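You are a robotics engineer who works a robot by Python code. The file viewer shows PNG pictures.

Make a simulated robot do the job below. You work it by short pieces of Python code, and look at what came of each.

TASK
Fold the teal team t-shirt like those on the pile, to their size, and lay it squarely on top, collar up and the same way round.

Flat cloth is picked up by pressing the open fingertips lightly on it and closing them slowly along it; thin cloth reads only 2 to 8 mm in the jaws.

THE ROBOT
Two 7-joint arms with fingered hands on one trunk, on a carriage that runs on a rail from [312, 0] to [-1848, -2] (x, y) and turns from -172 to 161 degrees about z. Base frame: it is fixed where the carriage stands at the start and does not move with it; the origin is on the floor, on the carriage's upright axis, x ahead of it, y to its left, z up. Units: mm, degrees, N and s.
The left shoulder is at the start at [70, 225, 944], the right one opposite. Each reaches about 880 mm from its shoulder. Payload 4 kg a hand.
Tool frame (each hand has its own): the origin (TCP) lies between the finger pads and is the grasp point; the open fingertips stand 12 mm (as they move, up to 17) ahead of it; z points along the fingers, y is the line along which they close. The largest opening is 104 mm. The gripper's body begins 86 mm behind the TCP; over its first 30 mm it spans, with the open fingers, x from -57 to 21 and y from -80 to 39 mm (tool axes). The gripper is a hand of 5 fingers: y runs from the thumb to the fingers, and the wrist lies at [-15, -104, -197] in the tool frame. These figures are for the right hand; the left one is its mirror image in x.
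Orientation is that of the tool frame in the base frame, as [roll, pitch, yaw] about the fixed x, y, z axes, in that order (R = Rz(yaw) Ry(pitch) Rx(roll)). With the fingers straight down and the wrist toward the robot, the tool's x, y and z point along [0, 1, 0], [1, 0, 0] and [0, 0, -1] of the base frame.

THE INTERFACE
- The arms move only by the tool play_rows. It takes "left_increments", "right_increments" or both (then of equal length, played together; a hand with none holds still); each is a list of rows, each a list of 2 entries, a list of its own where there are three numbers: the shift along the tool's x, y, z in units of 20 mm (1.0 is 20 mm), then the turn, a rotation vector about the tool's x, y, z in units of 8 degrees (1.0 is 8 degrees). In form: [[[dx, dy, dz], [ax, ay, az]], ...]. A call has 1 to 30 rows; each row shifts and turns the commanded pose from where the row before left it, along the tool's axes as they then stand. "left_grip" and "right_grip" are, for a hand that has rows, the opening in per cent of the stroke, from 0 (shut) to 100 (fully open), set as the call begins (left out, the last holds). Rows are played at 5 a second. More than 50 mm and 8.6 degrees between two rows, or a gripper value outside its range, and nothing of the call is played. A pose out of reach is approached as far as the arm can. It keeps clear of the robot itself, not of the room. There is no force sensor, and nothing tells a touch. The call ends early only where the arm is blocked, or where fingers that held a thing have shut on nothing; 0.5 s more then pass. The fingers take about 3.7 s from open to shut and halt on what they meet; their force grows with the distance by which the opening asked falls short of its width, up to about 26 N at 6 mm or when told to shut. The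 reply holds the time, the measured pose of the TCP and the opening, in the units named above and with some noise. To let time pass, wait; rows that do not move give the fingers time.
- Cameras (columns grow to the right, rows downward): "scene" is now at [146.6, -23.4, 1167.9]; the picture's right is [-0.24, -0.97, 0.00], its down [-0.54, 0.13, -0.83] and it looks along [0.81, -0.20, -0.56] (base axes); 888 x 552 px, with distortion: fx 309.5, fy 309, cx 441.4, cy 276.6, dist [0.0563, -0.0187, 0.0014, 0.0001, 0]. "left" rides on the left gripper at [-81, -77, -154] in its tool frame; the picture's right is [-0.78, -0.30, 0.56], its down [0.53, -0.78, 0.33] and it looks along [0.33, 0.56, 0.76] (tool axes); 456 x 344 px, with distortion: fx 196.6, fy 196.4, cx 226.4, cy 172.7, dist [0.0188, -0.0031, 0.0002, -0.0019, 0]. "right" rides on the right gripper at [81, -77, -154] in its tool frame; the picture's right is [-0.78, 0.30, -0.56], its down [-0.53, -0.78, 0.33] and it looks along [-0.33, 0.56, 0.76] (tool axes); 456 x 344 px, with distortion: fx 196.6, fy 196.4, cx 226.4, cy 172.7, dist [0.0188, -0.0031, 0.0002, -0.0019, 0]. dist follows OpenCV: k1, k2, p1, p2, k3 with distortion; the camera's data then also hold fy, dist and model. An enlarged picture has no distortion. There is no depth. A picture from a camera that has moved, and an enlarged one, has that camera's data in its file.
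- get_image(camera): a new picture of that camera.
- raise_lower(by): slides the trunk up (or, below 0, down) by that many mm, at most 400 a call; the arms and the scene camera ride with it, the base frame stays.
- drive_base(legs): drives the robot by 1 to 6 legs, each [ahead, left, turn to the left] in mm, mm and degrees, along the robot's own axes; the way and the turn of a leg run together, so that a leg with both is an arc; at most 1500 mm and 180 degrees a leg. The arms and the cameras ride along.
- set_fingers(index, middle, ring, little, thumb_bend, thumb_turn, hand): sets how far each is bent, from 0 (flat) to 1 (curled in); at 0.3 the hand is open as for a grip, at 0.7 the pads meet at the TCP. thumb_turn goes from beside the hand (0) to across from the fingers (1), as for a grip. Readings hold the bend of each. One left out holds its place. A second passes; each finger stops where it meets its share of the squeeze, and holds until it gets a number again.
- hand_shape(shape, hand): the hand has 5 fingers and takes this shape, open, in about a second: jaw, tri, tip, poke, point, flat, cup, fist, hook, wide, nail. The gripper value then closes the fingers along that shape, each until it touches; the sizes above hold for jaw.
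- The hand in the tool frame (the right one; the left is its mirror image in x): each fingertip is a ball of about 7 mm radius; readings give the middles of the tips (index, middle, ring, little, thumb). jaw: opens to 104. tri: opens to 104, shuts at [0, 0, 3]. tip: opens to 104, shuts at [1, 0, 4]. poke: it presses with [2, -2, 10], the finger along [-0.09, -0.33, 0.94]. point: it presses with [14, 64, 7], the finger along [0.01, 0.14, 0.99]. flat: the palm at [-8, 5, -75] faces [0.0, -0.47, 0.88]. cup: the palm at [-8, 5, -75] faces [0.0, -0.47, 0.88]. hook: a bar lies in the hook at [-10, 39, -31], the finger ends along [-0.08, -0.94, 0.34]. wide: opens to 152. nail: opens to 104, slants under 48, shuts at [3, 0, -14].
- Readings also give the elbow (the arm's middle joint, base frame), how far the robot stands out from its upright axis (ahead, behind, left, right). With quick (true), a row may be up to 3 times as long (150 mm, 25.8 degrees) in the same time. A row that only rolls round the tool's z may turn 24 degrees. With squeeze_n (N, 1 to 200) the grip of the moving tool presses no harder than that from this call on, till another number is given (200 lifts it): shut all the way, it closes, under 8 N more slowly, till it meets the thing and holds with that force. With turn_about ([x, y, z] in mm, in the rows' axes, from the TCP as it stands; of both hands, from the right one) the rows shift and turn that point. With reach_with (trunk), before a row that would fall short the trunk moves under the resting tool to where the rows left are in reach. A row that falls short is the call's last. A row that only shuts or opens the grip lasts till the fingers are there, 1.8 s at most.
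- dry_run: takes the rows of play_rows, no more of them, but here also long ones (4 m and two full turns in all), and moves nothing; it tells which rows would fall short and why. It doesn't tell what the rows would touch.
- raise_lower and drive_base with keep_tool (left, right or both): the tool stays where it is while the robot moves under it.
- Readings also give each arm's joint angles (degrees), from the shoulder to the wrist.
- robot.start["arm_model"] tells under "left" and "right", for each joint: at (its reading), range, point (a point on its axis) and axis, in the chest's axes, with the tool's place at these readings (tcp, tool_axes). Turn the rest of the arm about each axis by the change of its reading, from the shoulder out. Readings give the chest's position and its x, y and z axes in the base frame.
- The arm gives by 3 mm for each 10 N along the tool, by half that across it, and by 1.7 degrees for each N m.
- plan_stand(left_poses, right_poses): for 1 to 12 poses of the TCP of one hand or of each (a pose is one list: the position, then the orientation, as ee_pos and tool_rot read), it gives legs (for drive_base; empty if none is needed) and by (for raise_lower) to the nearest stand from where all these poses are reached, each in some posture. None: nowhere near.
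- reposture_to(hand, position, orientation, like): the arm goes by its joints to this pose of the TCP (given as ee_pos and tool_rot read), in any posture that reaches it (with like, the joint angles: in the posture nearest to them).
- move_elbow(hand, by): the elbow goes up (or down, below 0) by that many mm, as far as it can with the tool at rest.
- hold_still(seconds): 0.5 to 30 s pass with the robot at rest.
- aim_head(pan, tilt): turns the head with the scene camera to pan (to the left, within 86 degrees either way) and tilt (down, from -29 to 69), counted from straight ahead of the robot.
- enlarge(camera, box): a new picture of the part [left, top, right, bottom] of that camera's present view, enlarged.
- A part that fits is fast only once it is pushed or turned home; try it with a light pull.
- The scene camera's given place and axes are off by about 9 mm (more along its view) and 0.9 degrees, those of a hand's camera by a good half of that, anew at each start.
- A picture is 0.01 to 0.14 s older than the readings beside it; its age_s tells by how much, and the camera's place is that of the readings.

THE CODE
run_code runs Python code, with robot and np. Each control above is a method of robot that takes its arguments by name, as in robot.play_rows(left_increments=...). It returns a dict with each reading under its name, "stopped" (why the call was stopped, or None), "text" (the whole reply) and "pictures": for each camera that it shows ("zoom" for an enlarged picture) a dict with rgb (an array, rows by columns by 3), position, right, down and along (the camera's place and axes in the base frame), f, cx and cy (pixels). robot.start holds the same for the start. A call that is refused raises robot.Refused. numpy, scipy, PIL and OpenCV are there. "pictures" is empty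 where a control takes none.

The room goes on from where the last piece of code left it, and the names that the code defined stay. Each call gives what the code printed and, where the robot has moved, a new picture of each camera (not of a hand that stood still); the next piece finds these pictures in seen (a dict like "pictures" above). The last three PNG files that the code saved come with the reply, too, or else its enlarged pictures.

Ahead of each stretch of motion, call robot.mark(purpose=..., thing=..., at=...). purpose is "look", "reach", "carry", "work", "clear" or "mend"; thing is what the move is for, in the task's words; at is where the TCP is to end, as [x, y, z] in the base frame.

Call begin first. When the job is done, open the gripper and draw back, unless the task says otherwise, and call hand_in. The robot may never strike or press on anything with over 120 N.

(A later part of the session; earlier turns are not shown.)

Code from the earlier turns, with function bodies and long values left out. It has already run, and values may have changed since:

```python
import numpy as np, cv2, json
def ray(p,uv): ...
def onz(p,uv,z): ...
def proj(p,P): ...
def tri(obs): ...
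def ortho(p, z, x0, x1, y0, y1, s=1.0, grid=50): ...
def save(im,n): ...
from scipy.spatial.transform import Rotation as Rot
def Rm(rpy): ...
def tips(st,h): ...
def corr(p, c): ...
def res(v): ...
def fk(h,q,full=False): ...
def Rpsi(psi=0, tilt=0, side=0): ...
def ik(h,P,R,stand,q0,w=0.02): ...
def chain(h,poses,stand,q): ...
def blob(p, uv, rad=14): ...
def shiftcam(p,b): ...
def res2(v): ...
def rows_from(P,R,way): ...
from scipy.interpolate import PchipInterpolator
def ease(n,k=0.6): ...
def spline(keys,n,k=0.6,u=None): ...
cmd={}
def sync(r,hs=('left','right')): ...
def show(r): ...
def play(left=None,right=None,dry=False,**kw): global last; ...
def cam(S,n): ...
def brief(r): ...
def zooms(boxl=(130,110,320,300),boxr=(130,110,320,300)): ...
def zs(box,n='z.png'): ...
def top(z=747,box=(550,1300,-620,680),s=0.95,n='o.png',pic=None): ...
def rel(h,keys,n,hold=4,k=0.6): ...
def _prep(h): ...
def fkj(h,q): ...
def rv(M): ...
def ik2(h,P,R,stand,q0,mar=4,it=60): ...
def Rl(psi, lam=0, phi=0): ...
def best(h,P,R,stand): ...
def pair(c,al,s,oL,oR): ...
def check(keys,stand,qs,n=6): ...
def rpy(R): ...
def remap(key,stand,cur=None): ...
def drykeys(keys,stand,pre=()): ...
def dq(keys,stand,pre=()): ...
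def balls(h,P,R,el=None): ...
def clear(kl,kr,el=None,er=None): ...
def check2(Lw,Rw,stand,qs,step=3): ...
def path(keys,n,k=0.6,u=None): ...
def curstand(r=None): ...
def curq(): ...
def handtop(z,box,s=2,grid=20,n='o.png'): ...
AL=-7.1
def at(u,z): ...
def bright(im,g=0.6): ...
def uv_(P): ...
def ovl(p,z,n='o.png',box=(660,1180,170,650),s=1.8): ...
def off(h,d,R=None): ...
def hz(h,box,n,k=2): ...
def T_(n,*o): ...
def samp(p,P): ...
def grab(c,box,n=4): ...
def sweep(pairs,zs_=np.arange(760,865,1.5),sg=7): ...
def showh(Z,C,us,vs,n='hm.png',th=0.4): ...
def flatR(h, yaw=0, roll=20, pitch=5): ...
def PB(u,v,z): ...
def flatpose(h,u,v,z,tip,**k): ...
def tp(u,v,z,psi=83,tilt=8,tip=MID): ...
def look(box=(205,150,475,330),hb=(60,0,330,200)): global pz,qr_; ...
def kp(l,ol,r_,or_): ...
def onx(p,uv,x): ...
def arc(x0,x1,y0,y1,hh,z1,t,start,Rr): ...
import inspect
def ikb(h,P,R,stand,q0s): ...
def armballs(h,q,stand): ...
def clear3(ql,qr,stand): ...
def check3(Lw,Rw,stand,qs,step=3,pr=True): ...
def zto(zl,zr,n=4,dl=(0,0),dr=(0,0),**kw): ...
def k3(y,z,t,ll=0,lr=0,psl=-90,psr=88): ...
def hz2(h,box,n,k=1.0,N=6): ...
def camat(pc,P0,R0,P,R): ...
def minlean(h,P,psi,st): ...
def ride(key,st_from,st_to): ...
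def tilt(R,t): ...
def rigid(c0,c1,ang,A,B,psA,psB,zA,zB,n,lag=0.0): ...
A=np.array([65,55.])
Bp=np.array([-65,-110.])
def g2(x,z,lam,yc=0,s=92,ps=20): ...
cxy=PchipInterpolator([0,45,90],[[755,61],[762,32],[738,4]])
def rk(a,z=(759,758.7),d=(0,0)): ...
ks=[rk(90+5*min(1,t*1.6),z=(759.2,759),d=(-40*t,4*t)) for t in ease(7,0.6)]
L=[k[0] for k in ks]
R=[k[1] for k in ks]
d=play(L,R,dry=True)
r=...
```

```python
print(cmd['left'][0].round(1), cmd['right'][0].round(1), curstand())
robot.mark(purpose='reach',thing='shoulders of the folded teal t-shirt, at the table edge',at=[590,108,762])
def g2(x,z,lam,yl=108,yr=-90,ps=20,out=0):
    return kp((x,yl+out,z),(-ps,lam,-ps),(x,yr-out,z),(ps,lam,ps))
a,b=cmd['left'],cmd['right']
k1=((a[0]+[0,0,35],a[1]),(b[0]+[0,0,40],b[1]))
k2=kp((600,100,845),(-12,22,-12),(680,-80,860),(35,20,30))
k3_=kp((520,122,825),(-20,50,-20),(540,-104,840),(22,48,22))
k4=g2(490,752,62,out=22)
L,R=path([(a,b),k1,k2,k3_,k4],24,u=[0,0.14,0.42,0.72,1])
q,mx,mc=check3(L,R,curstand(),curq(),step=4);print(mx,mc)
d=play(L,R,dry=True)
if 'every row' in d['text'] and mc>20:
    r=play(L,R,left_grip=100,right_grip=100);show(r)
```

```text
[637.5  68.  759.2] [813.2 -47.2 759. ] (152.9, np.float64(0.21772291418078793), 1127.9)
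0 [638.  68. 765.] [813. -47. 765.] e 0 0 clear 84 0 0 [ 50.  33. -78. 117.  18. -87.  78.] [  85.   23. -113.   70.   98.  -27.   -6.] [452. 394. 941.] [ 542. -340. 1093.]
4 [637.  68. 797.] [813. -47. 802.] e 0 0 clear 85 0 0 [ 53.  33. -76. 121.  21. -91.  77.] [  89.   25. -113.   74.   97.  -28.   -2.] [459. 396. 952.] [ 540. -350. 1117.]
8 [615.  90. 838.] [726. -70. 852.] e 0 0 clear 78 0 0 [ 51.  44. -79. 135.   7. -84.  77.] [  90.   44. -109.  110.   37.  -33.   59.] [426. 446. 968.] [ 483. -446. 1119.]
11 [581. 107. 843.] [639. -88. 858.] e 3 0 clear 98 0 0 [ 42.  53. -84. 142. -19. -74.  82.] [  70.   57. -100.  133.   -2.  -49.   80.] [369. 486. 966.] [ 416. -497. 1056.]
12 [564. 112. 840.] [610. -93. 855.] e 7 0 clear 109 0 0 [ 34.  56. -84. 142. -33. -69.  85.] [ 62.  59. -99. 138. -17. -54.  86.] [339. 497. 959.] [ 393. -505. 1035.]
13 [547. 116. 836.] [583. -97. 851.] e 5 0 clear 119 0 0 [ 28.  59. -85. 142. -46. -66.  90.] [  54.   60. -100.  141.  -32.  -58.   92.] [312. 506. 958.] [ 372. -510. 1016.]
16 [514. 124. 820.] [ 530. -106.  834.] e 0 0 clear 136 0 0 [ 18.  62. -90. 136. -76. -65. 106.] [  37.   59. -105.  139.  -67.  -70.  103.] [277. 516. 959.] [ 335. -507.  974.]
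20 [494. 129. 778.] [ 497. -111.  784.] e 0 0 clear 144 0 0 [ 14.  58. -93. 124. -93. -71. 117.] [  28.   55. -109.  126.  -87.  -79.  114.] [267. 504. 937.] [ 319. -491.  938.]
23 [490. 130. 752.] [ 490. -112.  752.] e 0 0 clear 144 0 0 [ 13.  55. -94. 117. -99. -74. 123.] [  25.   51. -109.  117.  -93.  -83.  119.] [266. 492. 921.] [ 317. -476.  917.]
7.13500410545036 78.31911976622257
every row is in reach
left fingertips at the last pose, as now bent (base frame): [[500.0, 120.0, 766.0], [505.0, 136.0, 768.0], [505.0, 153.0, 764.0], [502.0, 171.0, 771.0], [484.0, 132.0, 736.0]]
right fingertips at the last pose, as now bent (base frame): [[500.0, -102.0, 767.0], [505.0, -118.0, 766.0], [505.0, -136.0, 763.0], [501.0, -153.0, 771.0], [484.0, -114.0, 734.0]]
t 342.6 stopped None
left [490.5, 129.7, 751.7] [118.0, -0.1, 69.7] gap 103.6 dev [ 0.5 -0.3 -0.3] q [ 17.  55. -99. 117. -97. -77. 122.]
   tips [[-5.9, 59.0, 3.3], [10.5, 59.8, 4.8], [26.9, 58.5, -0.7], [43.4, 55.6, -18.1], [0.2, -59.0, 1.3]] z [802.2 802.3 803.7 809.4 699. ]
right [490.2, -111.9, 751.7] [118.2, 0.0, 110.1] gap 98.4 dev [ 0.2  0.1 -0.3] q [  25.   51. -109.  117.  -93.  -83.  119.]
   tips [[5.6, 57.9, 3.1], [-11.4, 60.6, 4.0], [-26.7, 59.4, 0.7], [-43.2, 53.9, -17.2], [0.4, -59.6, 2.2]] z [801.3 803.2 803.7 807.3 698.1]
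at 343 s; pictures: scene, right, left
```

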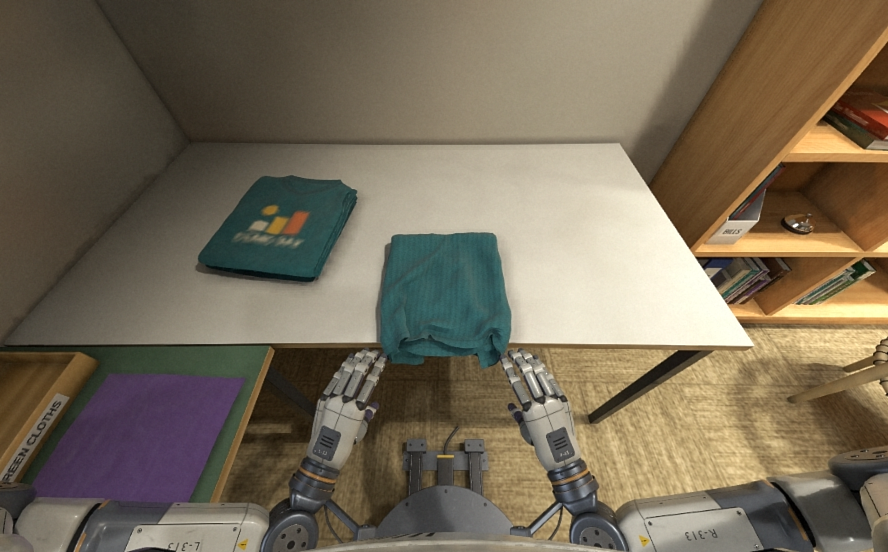

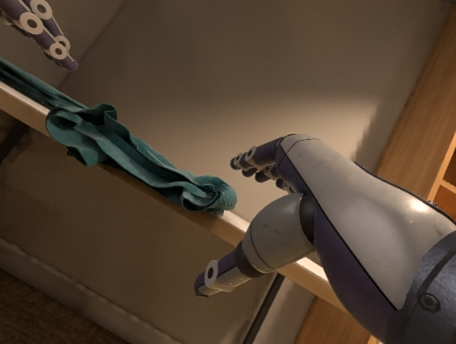

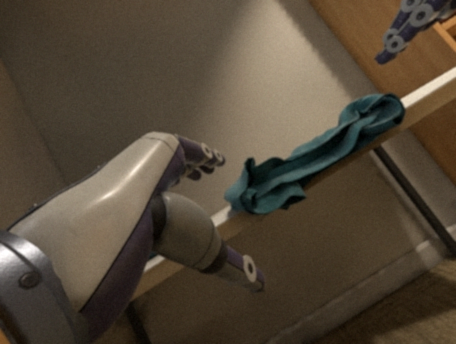

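```python
def front(p,x,y0,y1,z0,z1,s=3,grid=20):
    ys=np.arange(y1,y0,-1/s);zz=np.arange(z1,z0,-1/s);Z,Y=np.meshgrid(zz,ys,indexing='ij')
    P=np.stack([np.full_like(Y,x),Y,Z],-1).reshape(-1,3)-np.array(p['position'])
    a=P@np.array(p['along']);u=P@np.array(p['right'])/a;v=P@np.array(p['down'])/a
    im=bright(cv2.remap(np.ascontiguousarray(p['rgb']),(u*p['f']+p['cx']).reshape(Y.shape).astype(np.float32),(v*p['f']+p['cy']).reshape(Y.shape).astype(np.float32),cv2.INTER_CUBIC)).copy()
    ov=im.copy()
    for z in range(int(z0),int(z1)+1,grid): cv2.line(ov,(0,int((z1-z)*s)),(im.shape[1],int((z1-z)*s)),(255,255,0),1)
    for y in range(int(y0),int(y1)+1,grid): cv2.line(ov,(int((y1-y)*s),0),(int((y1-y)*s),im.shape[0]),(255,255,0),1)
    im=cv2.addWeighted(im,0.75,ov,0.25,0)
    for z in range(int(z0),int(z1)+1,grid): cv2.putText(im,str(z),(2,int((z1-z)*s)-2),0,0.4,(255,60,60),1)
    for y in range(int(y0),int(y1)+1,grid*2): cv2.putText(im,str(y),(int((y1-y)*s)+2,12),0,0.4,(255,60,60),1)
    return im
pl=hz2('left',(210,70,420,240),None,k=2);pr=hz2('right',(30,80,250,240),None,k=2)
save(np.vstack([front(pl,550,-160,180,700,800,s=3.5),front(pr,550,-160,180,700,800,s=3.5)]),'f.png')
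ps=zs((350,215,540,385),'z.png')
save(bright(ortho(ps,755,490,920,-200,200,s=2,grid=20)),'o.png')
```

```text
at 343 s; pictures: f.png, z.png, o.png
```

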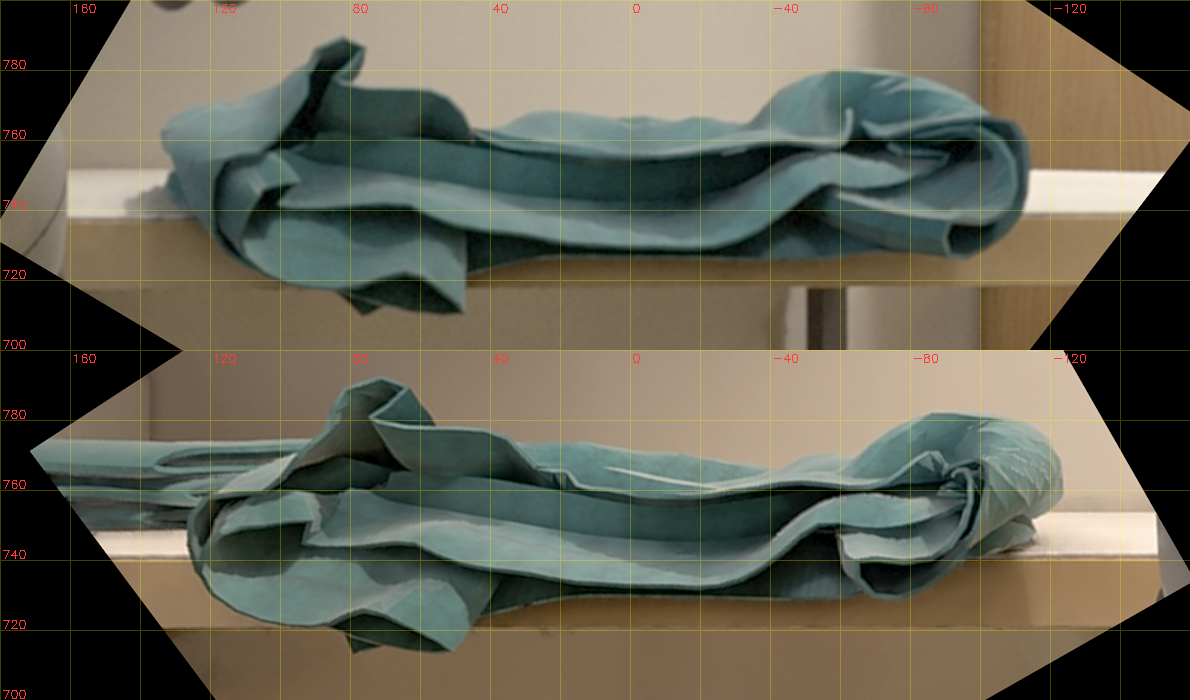

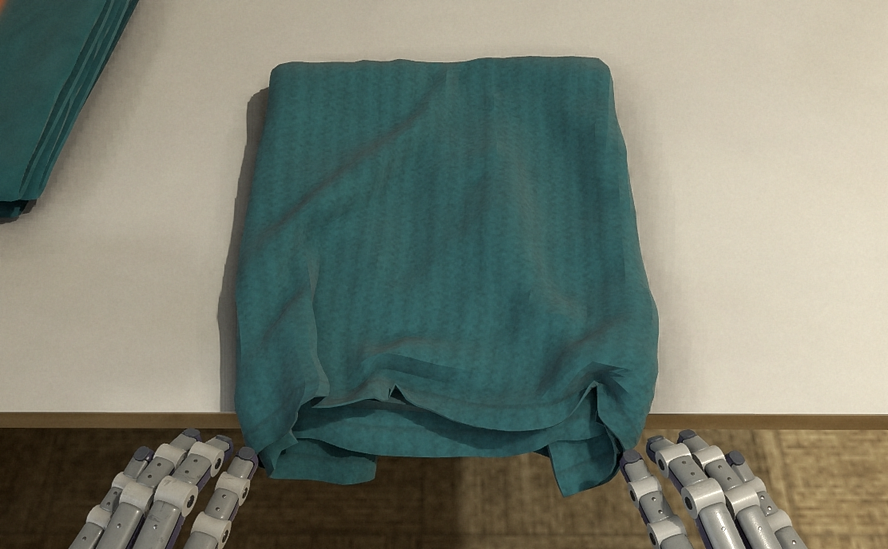

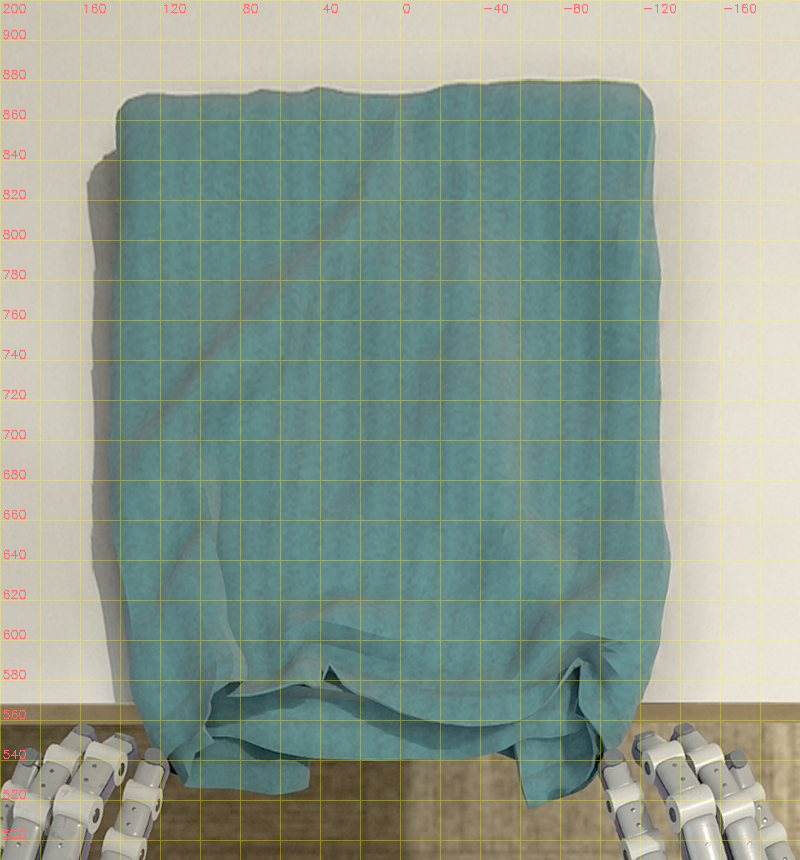

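```python
LAM=72
def gk(Fx,Fz,b,lam=LAM,yl=105,yr=-90,ps=20):
    out=[]
    for y,s in((yl,-1),(yr,1)):
        R=Rl(s*ps,lam,s*ps);out.append((np.array([Fx,y,Fz])-R@[0,b,3.5],R))
    return tuple(out)
def thumbs(k,b): return [(P+R@[0,-b,2.2]).round(1) for P,R in k]
kA=gk(565,803,59.3,68,112,-97);kB=gk(596,795,59.3);kC=gk(599.5,757,59.3)
print(thumbs(kA,59.3),thumbs(kB,59.3),thumbs(kC,59.3),kC[0][0])
L,R=path([(cmd['left'],cmd['right']),kA,kB,kC],14,u=[0,0.35,0.62,1])
q,mx,mc=check3(L,R,curstand(),curq(),step=4);print(mx,mc)
d=play(L+[gk(581,756,28)[0],gk(572,763,11)[0]],R+[gk(581,756,28)[1],gk(572,763,11)[1]],dry=True)
if 'every row' in d['text'] and mc>20:
    r=play(L,R);brief(r);print(tips(r,'left').round(1),tips(r,'right').round(1))
    zooms((130,90,340,320),(110,90,320,320))
```

```text
[array([522.1, 127.6, 693.5]), array([ 522.1, -112.6,  693.5])] [array([560.4, 118. , 682.6]), array([ 560.4, -103. ,  682.6])] [array([563.9, 118. , 644.6]), array([ 563.9, -103. ,  644.6])] [579.15245457 112.40590088 701.68390806]
0 [496. 129. 752.] [ 496. -112.  752.] e 0 0 clear 143 0 0 [ 17.  54. -98. 116. -97. -77. 123.] [  26.   51. -109.  116.  -93.  -83.  120.] [282. 490. 921.] [ 319. -475.  916.]
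4 [537. 122. 750.] [ 537. -106.  750.] e 0 0 clear 130 0 0 [ 20.  50. -96. 110. -98. -77. 127.] [  28.   47. -107.  110.  -93.  -83.  125.] [300. 475. 909.] [ 336. -462.  909.]
8 [577. 112. 736.] [577. -97. 736.] e 0 0 clear 111 0 0 [  23.   45.  -95.  100. -100.  -77.  133.] [  30.   42. -105.  100.  -94.  -83.  130.] [320. 451. 891.] [ 354. -438.  895.]
12 [579. 112. 707.] [579. -97. 707.] e 0 0 clear 111 0 0 [  22.   42.  -95.   93. -101.  -79.  137.] [  29.   39. -105.   93.  -95.  -85.  134.] [321. 437. 879.] [ 354. -424.  883.]
13 [579. 112. 702.] [579. -97. 702.] e 0 0 clear 111 0 0 [  22.   41.  -95.   92. -101.  -79.  137.] [  29.   39. -105.   91.  -95.  -85.  135.] [321. 434. 877.] [ 354. -421.  881.]
0.07551531079556432 110.66720806877032
every row is in reach
left fingertips at the last pose, as now bent (base frame): [[584.0, 94.0, 809.0], [590.0, 110.0, 809.0], [592.0, 126.0, 810.0], [581.0, 148.0, 813.0], [551.0, 113.0, 697.0]]
right fingertips at the last pose, as now bent (base frame): [[583.0, -79.0, 808.0], [590.0, -95.0, 809.0], [592.0, -111.0, 811.0], [580.0, -133.0, 811.0], [550.0, -97.0, 696.0]]
l cmd z 701.7 dev [0.2 0.1 0.9] rot [107.8, -0.1, 69.8] gap 103.6 tips [[59.0, 3.3], [60.1, 2.3], [-59.0, 1.3]] None
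r cmd z 701.7 dev [0.1 0.1 1.4] rot [107.8, -0.2, 110.3] gap 99.2 tips [[60.1, 1.9], [60.6, 4.0], [-59.6, 2.2]] None
[[597.2  99.6 757.8]
 [602.5 115.6 759.1]
 [606.1 131.  760.3]
 [594.1 153.2 761.1]
 [563.7 118.6 646. ]] [[ 596.2  -84.9  759.8]
 [ 604.3 -100.4  759.5]
 [ 606.3 -116.   759.3]
 [ 594.5 -138.   759.5]
 [ 564.  -102.3  645.7]]
at 346 s; pictures: scene, right, left, h.png
```

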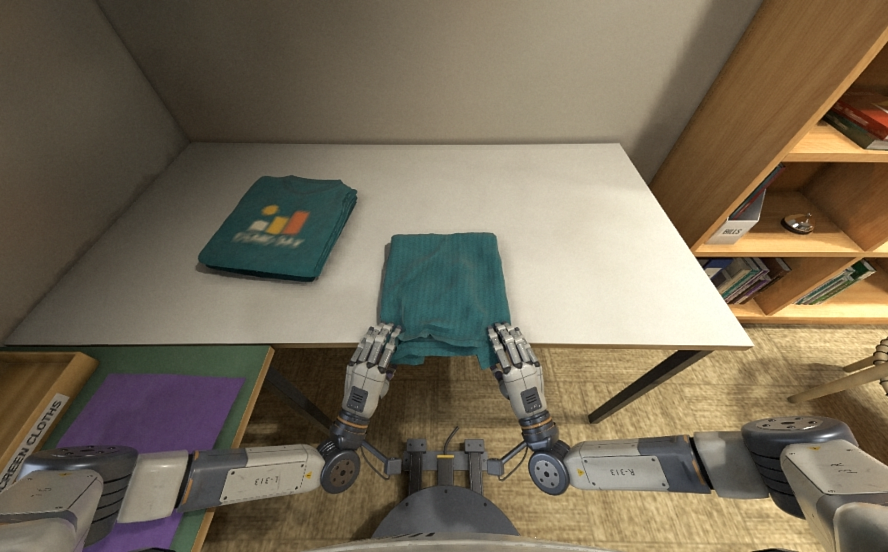

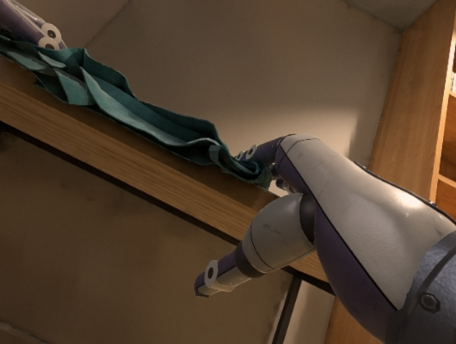

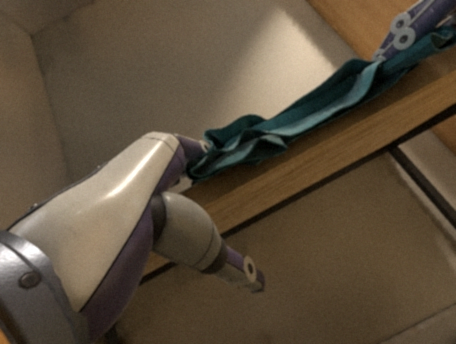

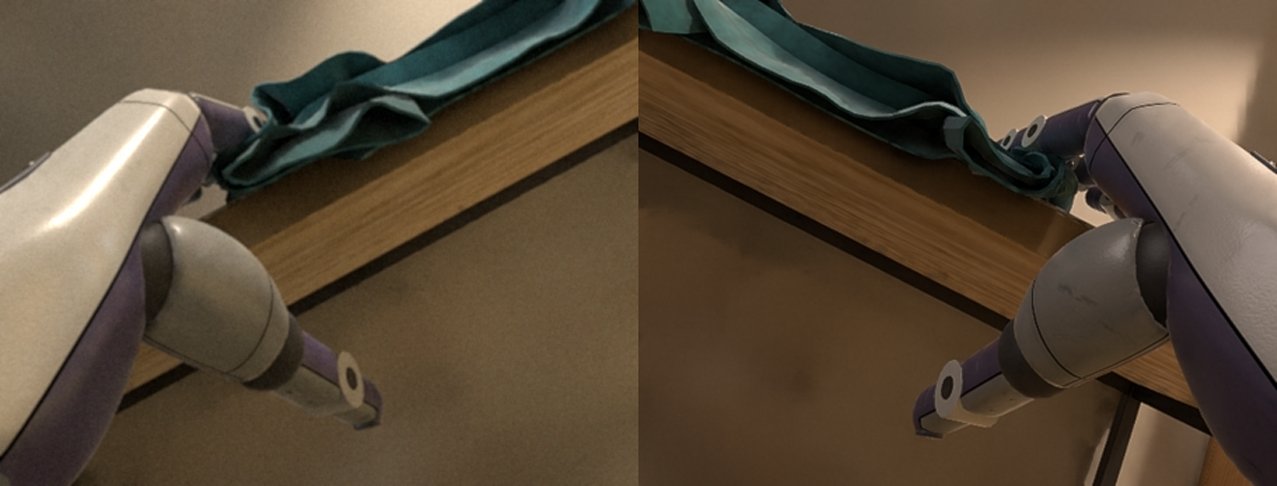

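```python
robot.mark(purpose='work',thing='shoulders of the folded teal t-shirt, gripped through all layers',at=[569,106,753])
bs=[59.3]+list(np.linspace(59.3,28,12)[1:])
ks=[gk(564.5+0.58*b+1.2,756,b) for b in bs]
r=play([k[0] for k in ks],[k[1] for k in ks],left_grip=39,right_grip=39);brief(r);print(tips(r,'left').round(1),tips(r,'right').round(1))
zooms((130,90,340,320),(110,90,320,320))
ps=zs((350,215,540,385),'z.png')
```

```text
l cmd z 730.5 dev [-0.2 -0.5  0.5] rot [107.9, -0.1, 69.9] gap 38.4 tips [[29.3, 4.1], [28.3, 4.5], [-19.3, 1.6]] None
r cmd z 730.5 dev [-0.1 -0.1  0.8] rot [108.0, -0.1, 110.3] gap 38.0 tips [[28.4, 4.6], [26.6, 4.0], [-22.4, 2.7]] None
[[580.6  98.7 757.6]
 [586.4 114.2 756.6]
 [588.2 131.  755.4]
 [582.8 149.3 761.6]
 [566.1 109.3 712.1]] [[ 581.   -84.4  756.9]
 [ 585.6 -100.1  755.3]
 [ 587.8 -117.2  757.1]
 [ 583.  -135.2  763.1]
 [ 566.5  -95.8  709.2]]
at 351 s; pictures: scene, right, left, h.png, z.png
```

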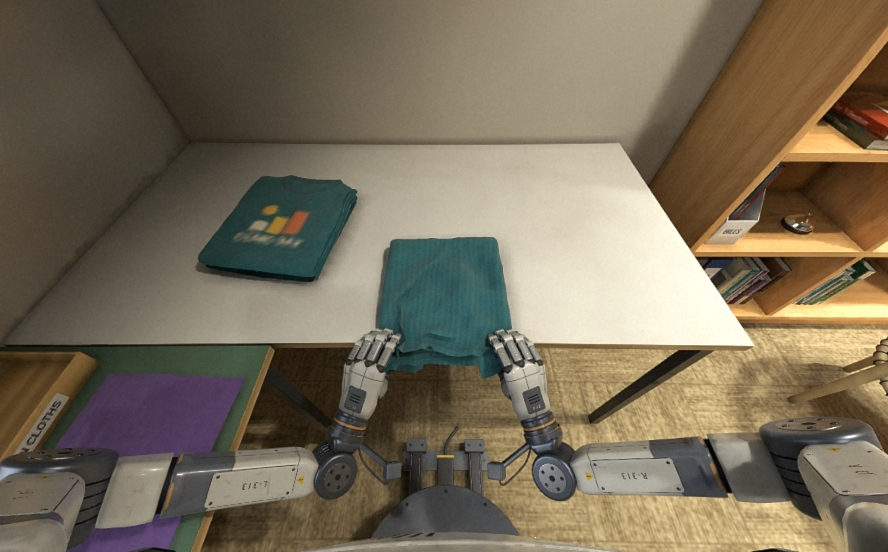

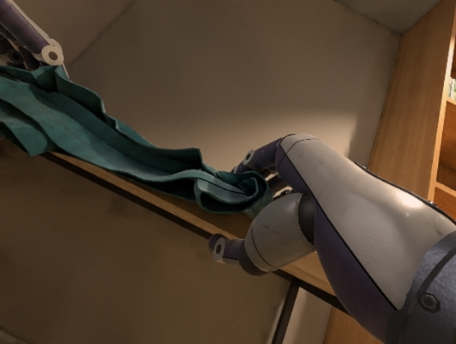

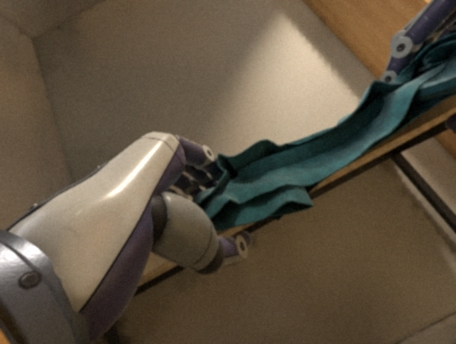

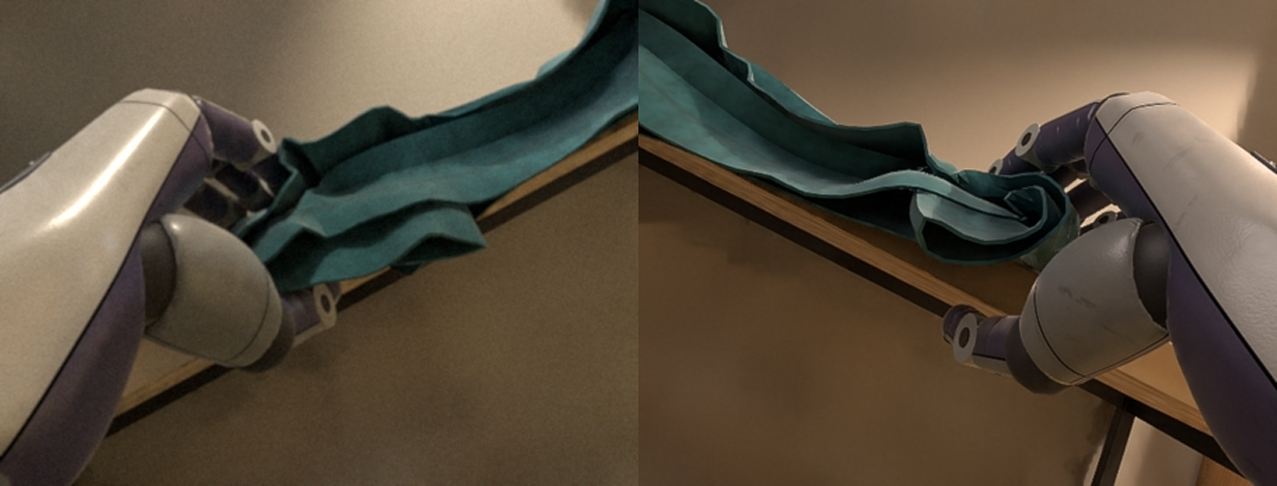

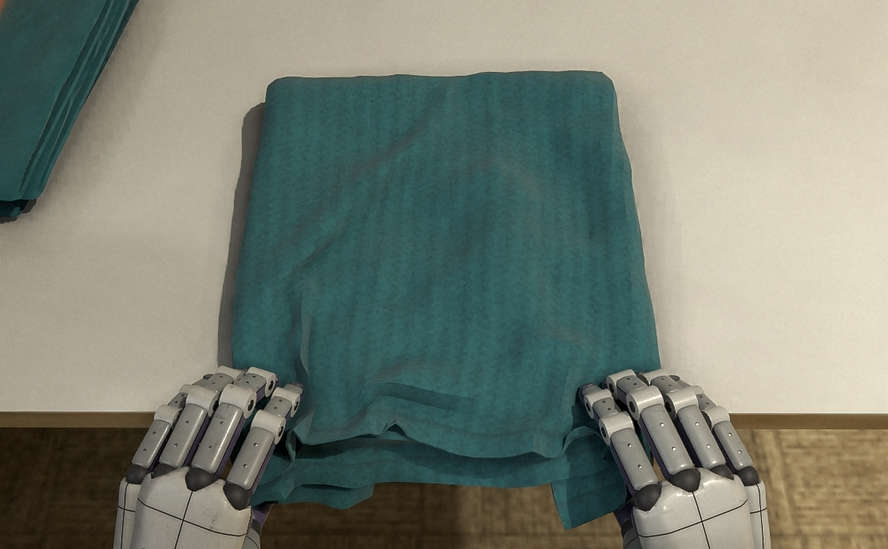

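```python
kE=kp((567,106.5,752),(-20,70,-20),(567,-91,752),(20,70,20))
L,R=path([(cmd['left'],cmd['right']),kE],8,k=0.2)
r=play(L+[kE[0]]*3,R+[kE[1]]*3,left_grip=0,right_grip=0);brief(r);print(tips(r,'left').round(1),tips(r,'right').round(1))
zooms((130,90,340,320),(110,90,320,320))
ps=zs((350,215,540,385),'z.png')
```

```text
l cmd z 752.0 dev [-0.1 -0.5  1.8] rot [109.9, 0.2, 69.8] gap 0.0 tips [[6.5, 5.1], [6.1, 5.1], [-10.2, 3.3]] None
r cmd z 752.0 dev [-0.3 -0.1  1.5] rot [109.7, 0.1, 110.1] gap 0.0 tips [[6.6, 5.2], [5.4, 4.5], [-13.5, 3.7]] None
[[570.8  96.3 758.2]
 [577.1 113.8 757.8]
 [577.8 132.1 755.3]
 [571.1 149.8 759.5]
 [566.1 104.8 743.1]] [[ 570.9  -81.8  757.9]
 [ 575.3  -97.1  757.1]
 [ 577.4 -116.   754.4]
 [ 571.  -134.2  759.7]
 [ 565.6  -91.1  739.5]]
at 354 s; pictures: scene, right, left, h.png, z.png
```

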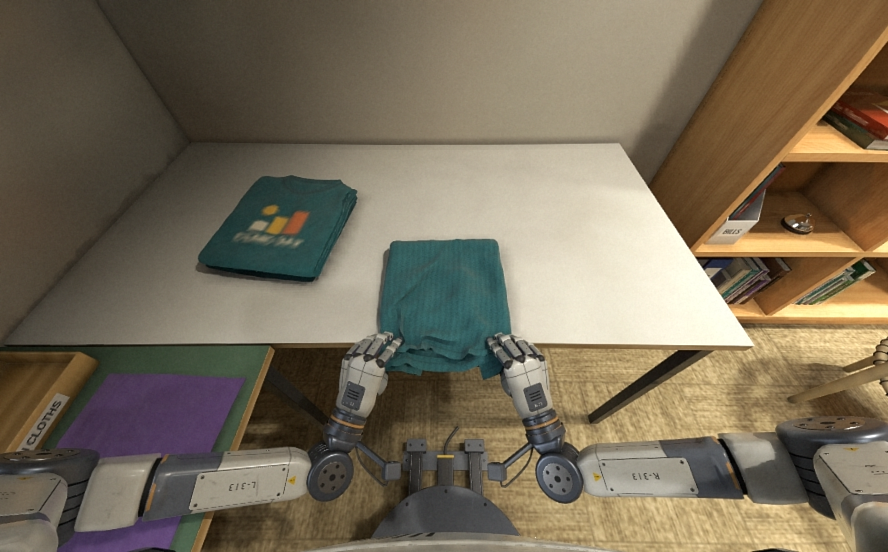

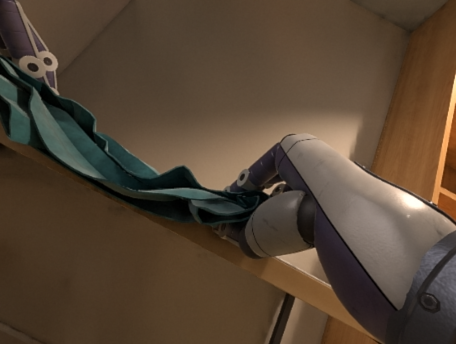

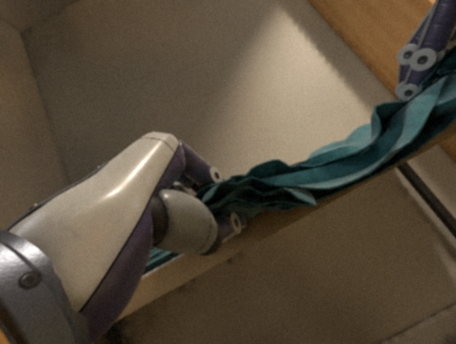

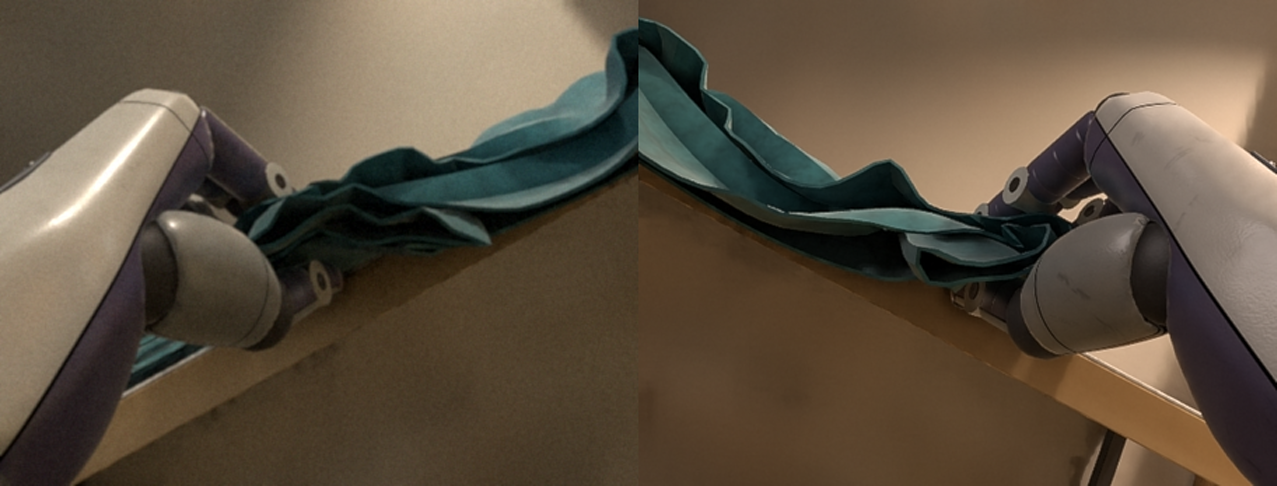

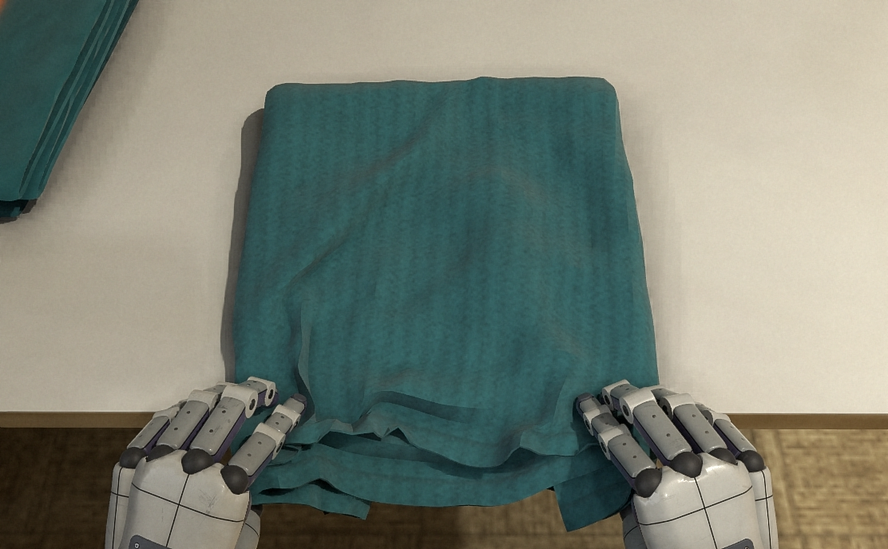

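```python
cur=curstand();HS=98.5
def hk(c,al,lam,toe=20,hs=HS,lamr=None):
    return pair(c,al,hs,(al-toe,lam,al-toe*0.6),(al+toe,lam if lamr is None else lamr,al+toe*0.6))
st6=(307.5,13,cur[2])
kHang=hk(PB(-12,0,1105),AL,18)
kPre=remap(kHang,st6,cur);print([k[0].round(0) for k in kPre])
kk=(cmd['left'],cmd['right'])
K=[kk,kp((570,106.5,795),(-20,66,-20),(570,-91,795),(20,66,20)),hk((625,8,890),0,52),hk((700,8,990),0,36),hk((750,25,1075),-1,24),hk((715,170,1105),-9,19),kPre]
L,R=path(K,40)
q,mx,mc=check3(L,R,cur,curq(),step=4);print(mx,mc)
K2=[kHang,hk(PB(0,0,1065),AL,16),hk(PB(150,0,935),AL,14),hk(PB(285,0,822),AL,14),hk(PB(355,0,818),AL,34)]
L2,R2=path(K2,20)
q2,mx,mc=check3(L2,R2,st6,q,step=3);print(mx,mc)
print(dq(K2,st6,pre=K[1:]))
```

```text
[array([ 688.,  423., 1105.]), array([ 621.,  238., 1105.])]
0 [567. 106. 760.] [567. -91. 760.] e 0 0 clear 99 0 0 [ 23.  48. -94. 108. -96. -74. 127.] [  31.   45. -104.  108.  -91.  -81.  124.] [314. 464. 902.] [ 351. -451.  905.]
4 [572. 106. 806.] [572. -91. 806.] e 0 0 clear 97 0 0 [ 25.  53. -91. 121. -87. -68. 117.] [  34.   50. -103.  121.  -83.  -75.  115.] [314. 484. 925.] [ 353. -471.  930.]
8 [605. 106. 863.] [605. -91. 863.] e 0 0 clear 80 0 0 [ 32.  55. -86. 133. -61. -63.  97.] [ 42.  53. -97. 133. -59. -71.  97.] [335. 495. 951.] [ 372. -482.  960.]
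12 [653. 106. 928.] [653. -90. 928.] e 0 0 clear 68 0 0 [ 49.  55. -78. 139. -23. -64.  78.] [ 57.  52. -88. 139. -23. -69.  82.] [383. 493. 990.] [ 413. -481. 1007.]
16 [ 707.  107. 1000.] [ 707.  -90. 1000.] e 0 0 clear 63 0 0 [ 69.  52. -71. 132.  18. -66.  65.] [ 76.  50. -79. 132.  16. -68.  71.] [ 435.  481. 1052.] [ 453. -471. 1075.]
20 [ 752.  125. 1076.] [ 748.  -72. 1076.] e 0 0 clear 55 0 0 [ 85.  48. -67. 117.  50. -68.  48.] [ 91.  41. -75. 116.  45. -73.  59.] [ 461.  468. 1113.] [ 495. -431. 1137.]
24 [ 742.  202. 1100.] [ 724.    6. 1100.] e 0 0 clear 53 0 0 [ 87.  60. -64. 114.  68. -62.  30.] [ 97.  25. -75. 112.  46. -87.  68.] [ 407.  511. 1125.] [ 538. -350. 1167.]
28 [ 726.  288. 1105.] [ 691.   95. 1105.] e 0 0 clear 51 0 0 [ 85.  71. -61. 108.  87. -59.   8.] [100.   8. -77. 103.  47. -97.  78.] [ 349.  541. 1126.] [ 557. -251. 1190.]
32 [ 710.  352. 1105.] [ 661.  161. 1105.] e 0 0 clear 50 0 0 [ 83.  78. -58. 103. 101. -60. -11.] [ 102.   -6.  -78.   95.   47. -104.   84.] [ 310.  554. 1126.] [ 552. -171. 1201.]
36 [ 696.  399. 1105.] [ 635.  212. 1105.] e 0 0 clear 50 0 0 [ 82.  82. -57.  97. 111. -63. -25.] [ 104.  -16.  -78.   86.   47. -107.   88.] [ 288.  559. 1128.] [ 534. -110. 1207.]
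39 [ 688.  423. 1105.] [ 621.  238. 1105.] e 0 0 clear 50 0 0 [ 81.  83. -57.  93. 115. -65. -31.] [ 108.  -21.  -80.   80.   51. -106.   92.] [ 279.  561. 1128.] [ 518.  -83. 1225.]
0.04933403011142038 50.14662599456294
0 [ 738.  530. 1093.] [ 714.  335. 1093.] e 0 0 clear 50 0 0 [ 80.  83. -58.  94. 115. -64. -31.] [ 107.  -21.  -81.   81.   51. -105.   92.] [ 307.  575. 1127.] [ 685.   -2. 1218.]
3 [ 760.  528. 1044.] [ 736.  332. 1044.] e 0 0 clear 48 0 0 [ 76.  81. -61.  93. 113. -59. -33.] [ 102.  -19.  -86.   82.   49. -102.   94.] [ 320.  575. 1119.] [ 699.  -10. 1191.]
6 [820. 520. 990.] [796. 325. 990.] e 0 0 clear 47 0 0 [ 74.  71. -64.  85. 109. -54. -35.] [ 96. -14. -91.  79.  45. -93.  91.] [ 374.  571. 1100.] [ 718.  -31. 1161.]
9 [898. 510. 933.] [874. 315. 933.] e 0 0 clear 46 0 0 [ 73.  57. -66.  69. 106. -52. -40.] [ 91. -11. -96.  69.  41. -81.  87.] [ 453.  546. 1075.] [ 728.  -46. 1128.]
12 [966. 502. 860.] [942. 306. 860.] e 0 0 clear 46 0 0 [ 71.  41. -65.  45. 109. -50. -54.] [  84.  -12. -100.   54.   38.  -67.   82.] [ 528.  496. 1045.] [ 723.  -41. 1086.]
14 [1010.  497.  828.] [985. 301. 828.] e 5 0 clear 42 0 0 [ 73.  26. -62.  20. 112. -52. -68.] [  80.  -16. -101.   39.   38.  -57.   76.] [ 589.  435. 1045.] [ 709.  -24. 1065.]
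15 [1031.  494.  822.] [1006.  298.  822.] e 17 0 clear 30 0 0 [ 73.  25. -64.  20. 113. -47. -68.] [  78.  -19. -100.   29.   40.  -52.   72.] [ 593.  428. 1042.] [ 698.   -9. 1059.]
16 [1051.  491.  820.] [1027.  296.  820.] e 24 0 clear 29 0 0 [ 71.  25. -62.  20. 119. -42. -75.] [  77.  -20. -104.   25.   34.  -48.   77.] [ 591.  426. 1032.] [ 692.   -4. 1051.]
17 [1071.  489.  819.] [1046.  293.  819.] e 33 2 clear 27 0 0 [ 69.  24. -61.  20. 126. -38. -82.] [ 72. -21. -90.  21.  13. -45.  78.] [ 591.  422. 1023.] [ 682.   -0. 1030.]
18 [1087.  487.  818.] [1063.  291.  818.] e 41 7 clear 28 0 0 [ 68.  23. -60.  20. 133. -35. -88.] [  74.  -21. -109.   20.   21.  -41.   89.] [ 591.  418. 1017.] [ 6.840e+02 -1.000e+00  1.035e+03]
19 [1099.  485.  818.] [1075.  290.  818.] e 48 12 clear 29 0 0 [ 68.  23. -61.  20. 140. -33. -94.] [  75.  -21. -120.   20.   23.  -40.   97.] [ 591.  415. 1014.] [ 686.   -2. 1037.]
47.98651523912639 27.328564259897647
left hand would fall short: row 10, 11 (row 10: the arm is stretched; short by 26.0 mm and 0.0 degrees; no clear posture reaches the last pose from here; with reach_with the robot looks for a place from which the rows are in reach) | right hand would fall short: row 6, 7, 11 (row 6: the arm would meet the robot's body; short by 9.0 mm and 1.0 degrees; the last pose is in reach with the trunk moved by -100.0 mm; with reach_with the robot looks for a place from which the rows are in reach)
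at 354 s; pictures: scene
```

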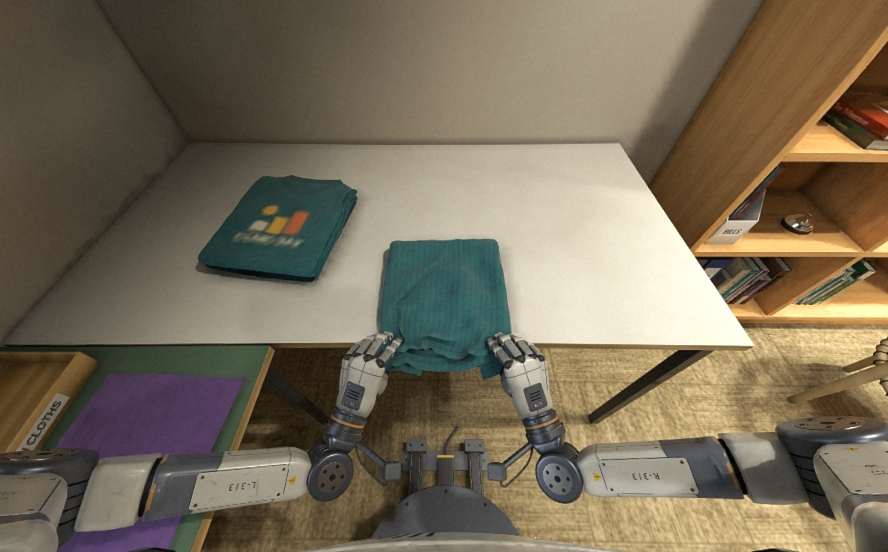

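```python
def lk(u,z,psl,psr,ll,lr,v=0,phl=3,phr=12,hs=HS,du=0):
    return kp(PB(u+du,v+hs,z),(psl,ll,phl),PB(u-du,v-hs,z),(psr,lr,phr))
qs=q
for zc in (1128,1040):
  for hd in (11,13,15):
    st=(310,hd,zc)
    for psl,psr in ((-12,28),):
        res=[]
        for u,z in ((287,822),(350,818)):
            a=next((l for l in range(0,62,2) if ik2('left',*lk(u,z,psl,psr,l,0)[0],st,[70,25,-62,30,110,-45,-60],3)[1]<0.5 and ik2('left',*lk(u,z,psl,psr,l,0)[0],st,[70,25,-62,30,110,-45,-60],3)[0][3]>23),None)
            b=next((l for l in range(0,62,2) if ik2('right',*lk(u,z,psl,psr,0,l)[1],st,[80,-12,-100,40,45,-50,70],3)[1]<0.5 and ik2('right',*lk(u,z,psl,psr,0,l)[1],st,[80,-12,-100,40,45,-50,70],3)[0][3]>23),None)
            res.append((a,b))
        ks=[lk(-12,1105,psl,psr,12,12),lk(0,1065,psl,psr,12,12),lk(150,935,psl,psr,14,14),lk(287,822,psl,psr,(res[0][0] or 60)+2,max(10,(res[0][1] or 0)+2)),lk(350,818,psl,psr,(res[1][0] or 60)+2,(res[1][1] or 60)+2)]
        print(st,res,dq(ks,st,pre=K[1:6])[:330])
```

```text
(310, 11, 1128) [(8, 10), (None, None)] left hand would fall short: row 10 (row 10: the arm is stretched; short by 9.0 mm and 7.0 degrees; the last pose is in reach with the trunk moved by -50.0 mm; with reach_with the robot looks for a place from which the rows are in reach) | right hand would fall short: row 10 (row 10: the arm would meet the robot's body; short by 
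(310, 13, 1128) [(12, 6), (None, 32)] left hand would fall short: row 10 (row 10: the arm is stretched; short by 13.0 mm and 10.0 degrees; the last pose is in reach with the trunk moved by -100.0 mm; with reach_with the robot looks for a place from which the rows are in reach)
(310, 15, 1128) [(14, 4), (None, 24)] left hand would fall short: row 10 (row 10: the arm is stretched; short by 19.0 mm and 14.0 degrees; the last pose is in reach with the trunk moved by -100.0 mm; with reach_with the robot looks for a place from which the rows are in reach)
(310, 11, 1040) [(4, 6), (26, 24)] every row is in reach
(310, 13, 1040) [(8, 4), (32, 20)] every row is in reach
(310, 15, 1040) [(10, 0), (36, 16)] every row is in reach
at 354 s; pictures: scene
```

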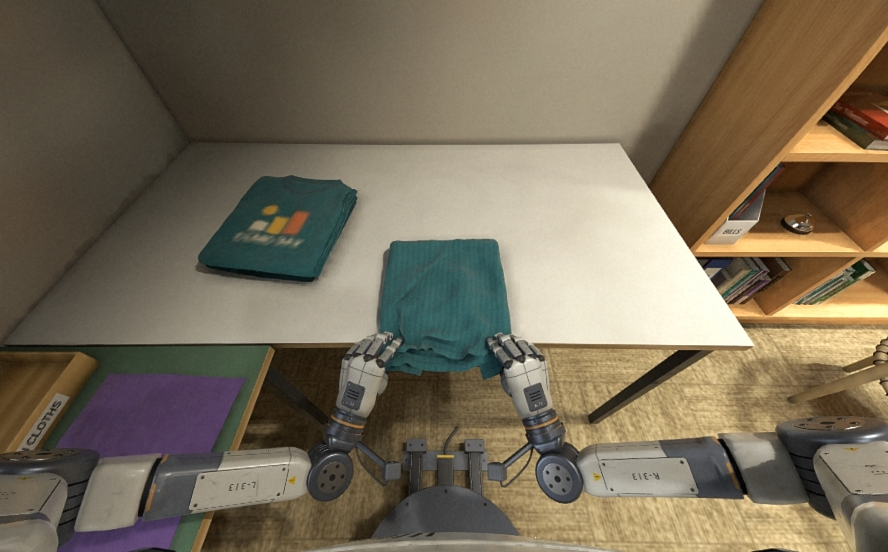

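```python
robot.mark(purpose='carry',thing='folded teal t-shirt, onto the pile',at=[1032,494,822])
K=[kk,kp((570,106.5,795),(-20,66,-20),(570,-91,795),(20,66,20)),hk((625,8,890),0,52),hk((700,8,990),0,36),hk((755,20,1060),0,25),hk((765,45,1095),-2,20)]
L,R=path(K,26)
d=play(L,R,dry=True)
if 'every row' in d['text']:
    r=play(L,R);brief(r)
    ps=zs((300,60,600,360),'z.png')
```

```text
every row is in reach
left fingertips at the last pose, as now bent (base frame): [[773.0, 133.0, 1093.0], [780.0, 151.0, 1094.0], [781.0, 168.0, 1097.0], [782.0, 182.0, 1110.0], [760.0, 146.0, 1089.0]]
right fingertips at the last pose, as now bent (base frame): [[767.0, -44.0, 1093.0], [771.0, -59.0, 1093.0], [771.0, -78.0, 1096.0], [772.0, -93.0, 1109.0], [750.0, -55.0, 1088.0]]
l cmd z 1095.0 dev [ 0.5 -0.2  0.8] rot [160.2, -2.8, 68.3] gap 0.0 tips [[6.5, 5.1], [5.1, 4.5], [-11.7, 2.7]] None
r cmd z 1095.0 dev [-0.1  1.3  0.7] rot [160.2, 2.8, 107.7] gap 0.0 tips [[5.7, 4.2], [4.0, 3.6], [-13.6, 3.4]] None
at 361 s; pictures: scene, right, left, z.png
```

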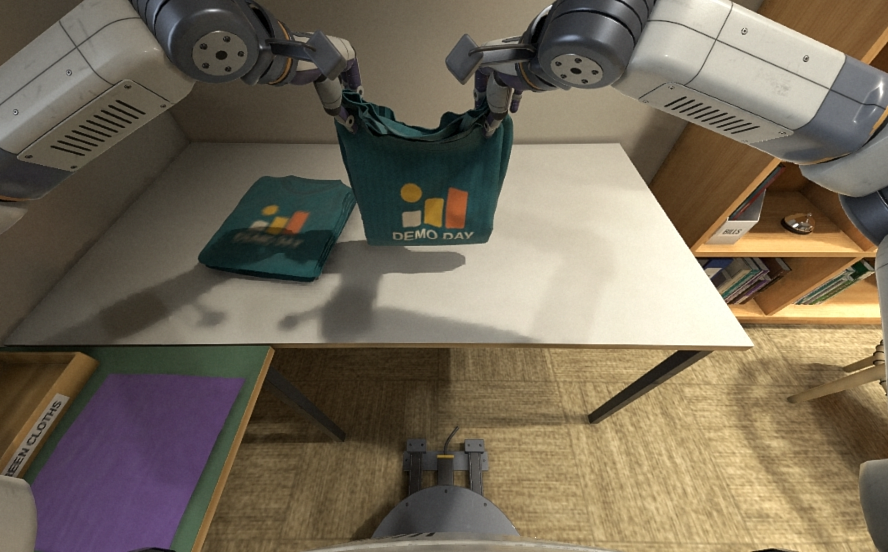

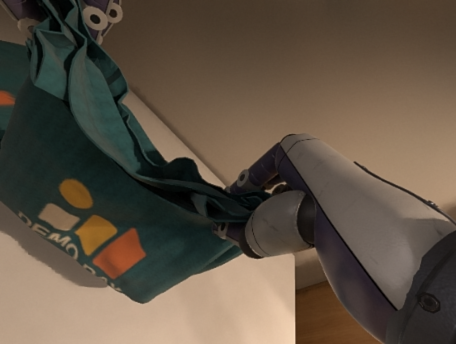

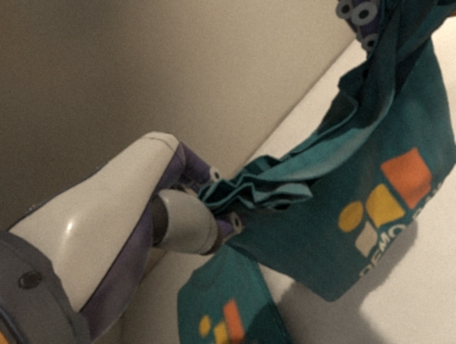

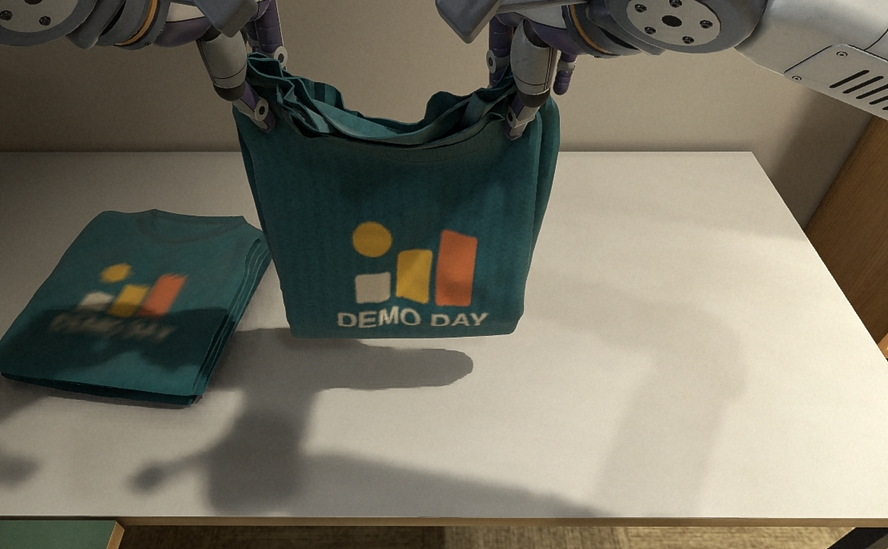

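```python
pl=hz2('left',(230,120,456,320),'hl.png',k=1.8,N=3);pr=hz2('right',(0,130,270,330),'hr.png',k=1.8,N=3)
ps=zs((330,150,530,275),'z.png')
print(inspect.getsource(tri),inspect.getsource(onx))
```

```text
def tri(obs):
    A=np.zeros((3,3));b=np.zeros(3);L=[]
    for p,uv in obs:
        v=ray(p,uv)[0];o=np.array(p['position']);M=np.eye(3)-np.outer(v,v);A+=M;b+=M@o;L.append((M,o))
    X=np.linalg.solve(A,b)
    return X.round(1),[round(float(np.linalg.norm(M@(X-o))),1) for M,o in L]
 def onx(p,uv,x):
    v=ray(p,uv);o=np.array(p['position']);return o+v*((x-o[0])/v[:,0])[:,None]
at 362 s; pictures: hl.png, hr.png, z.png
```

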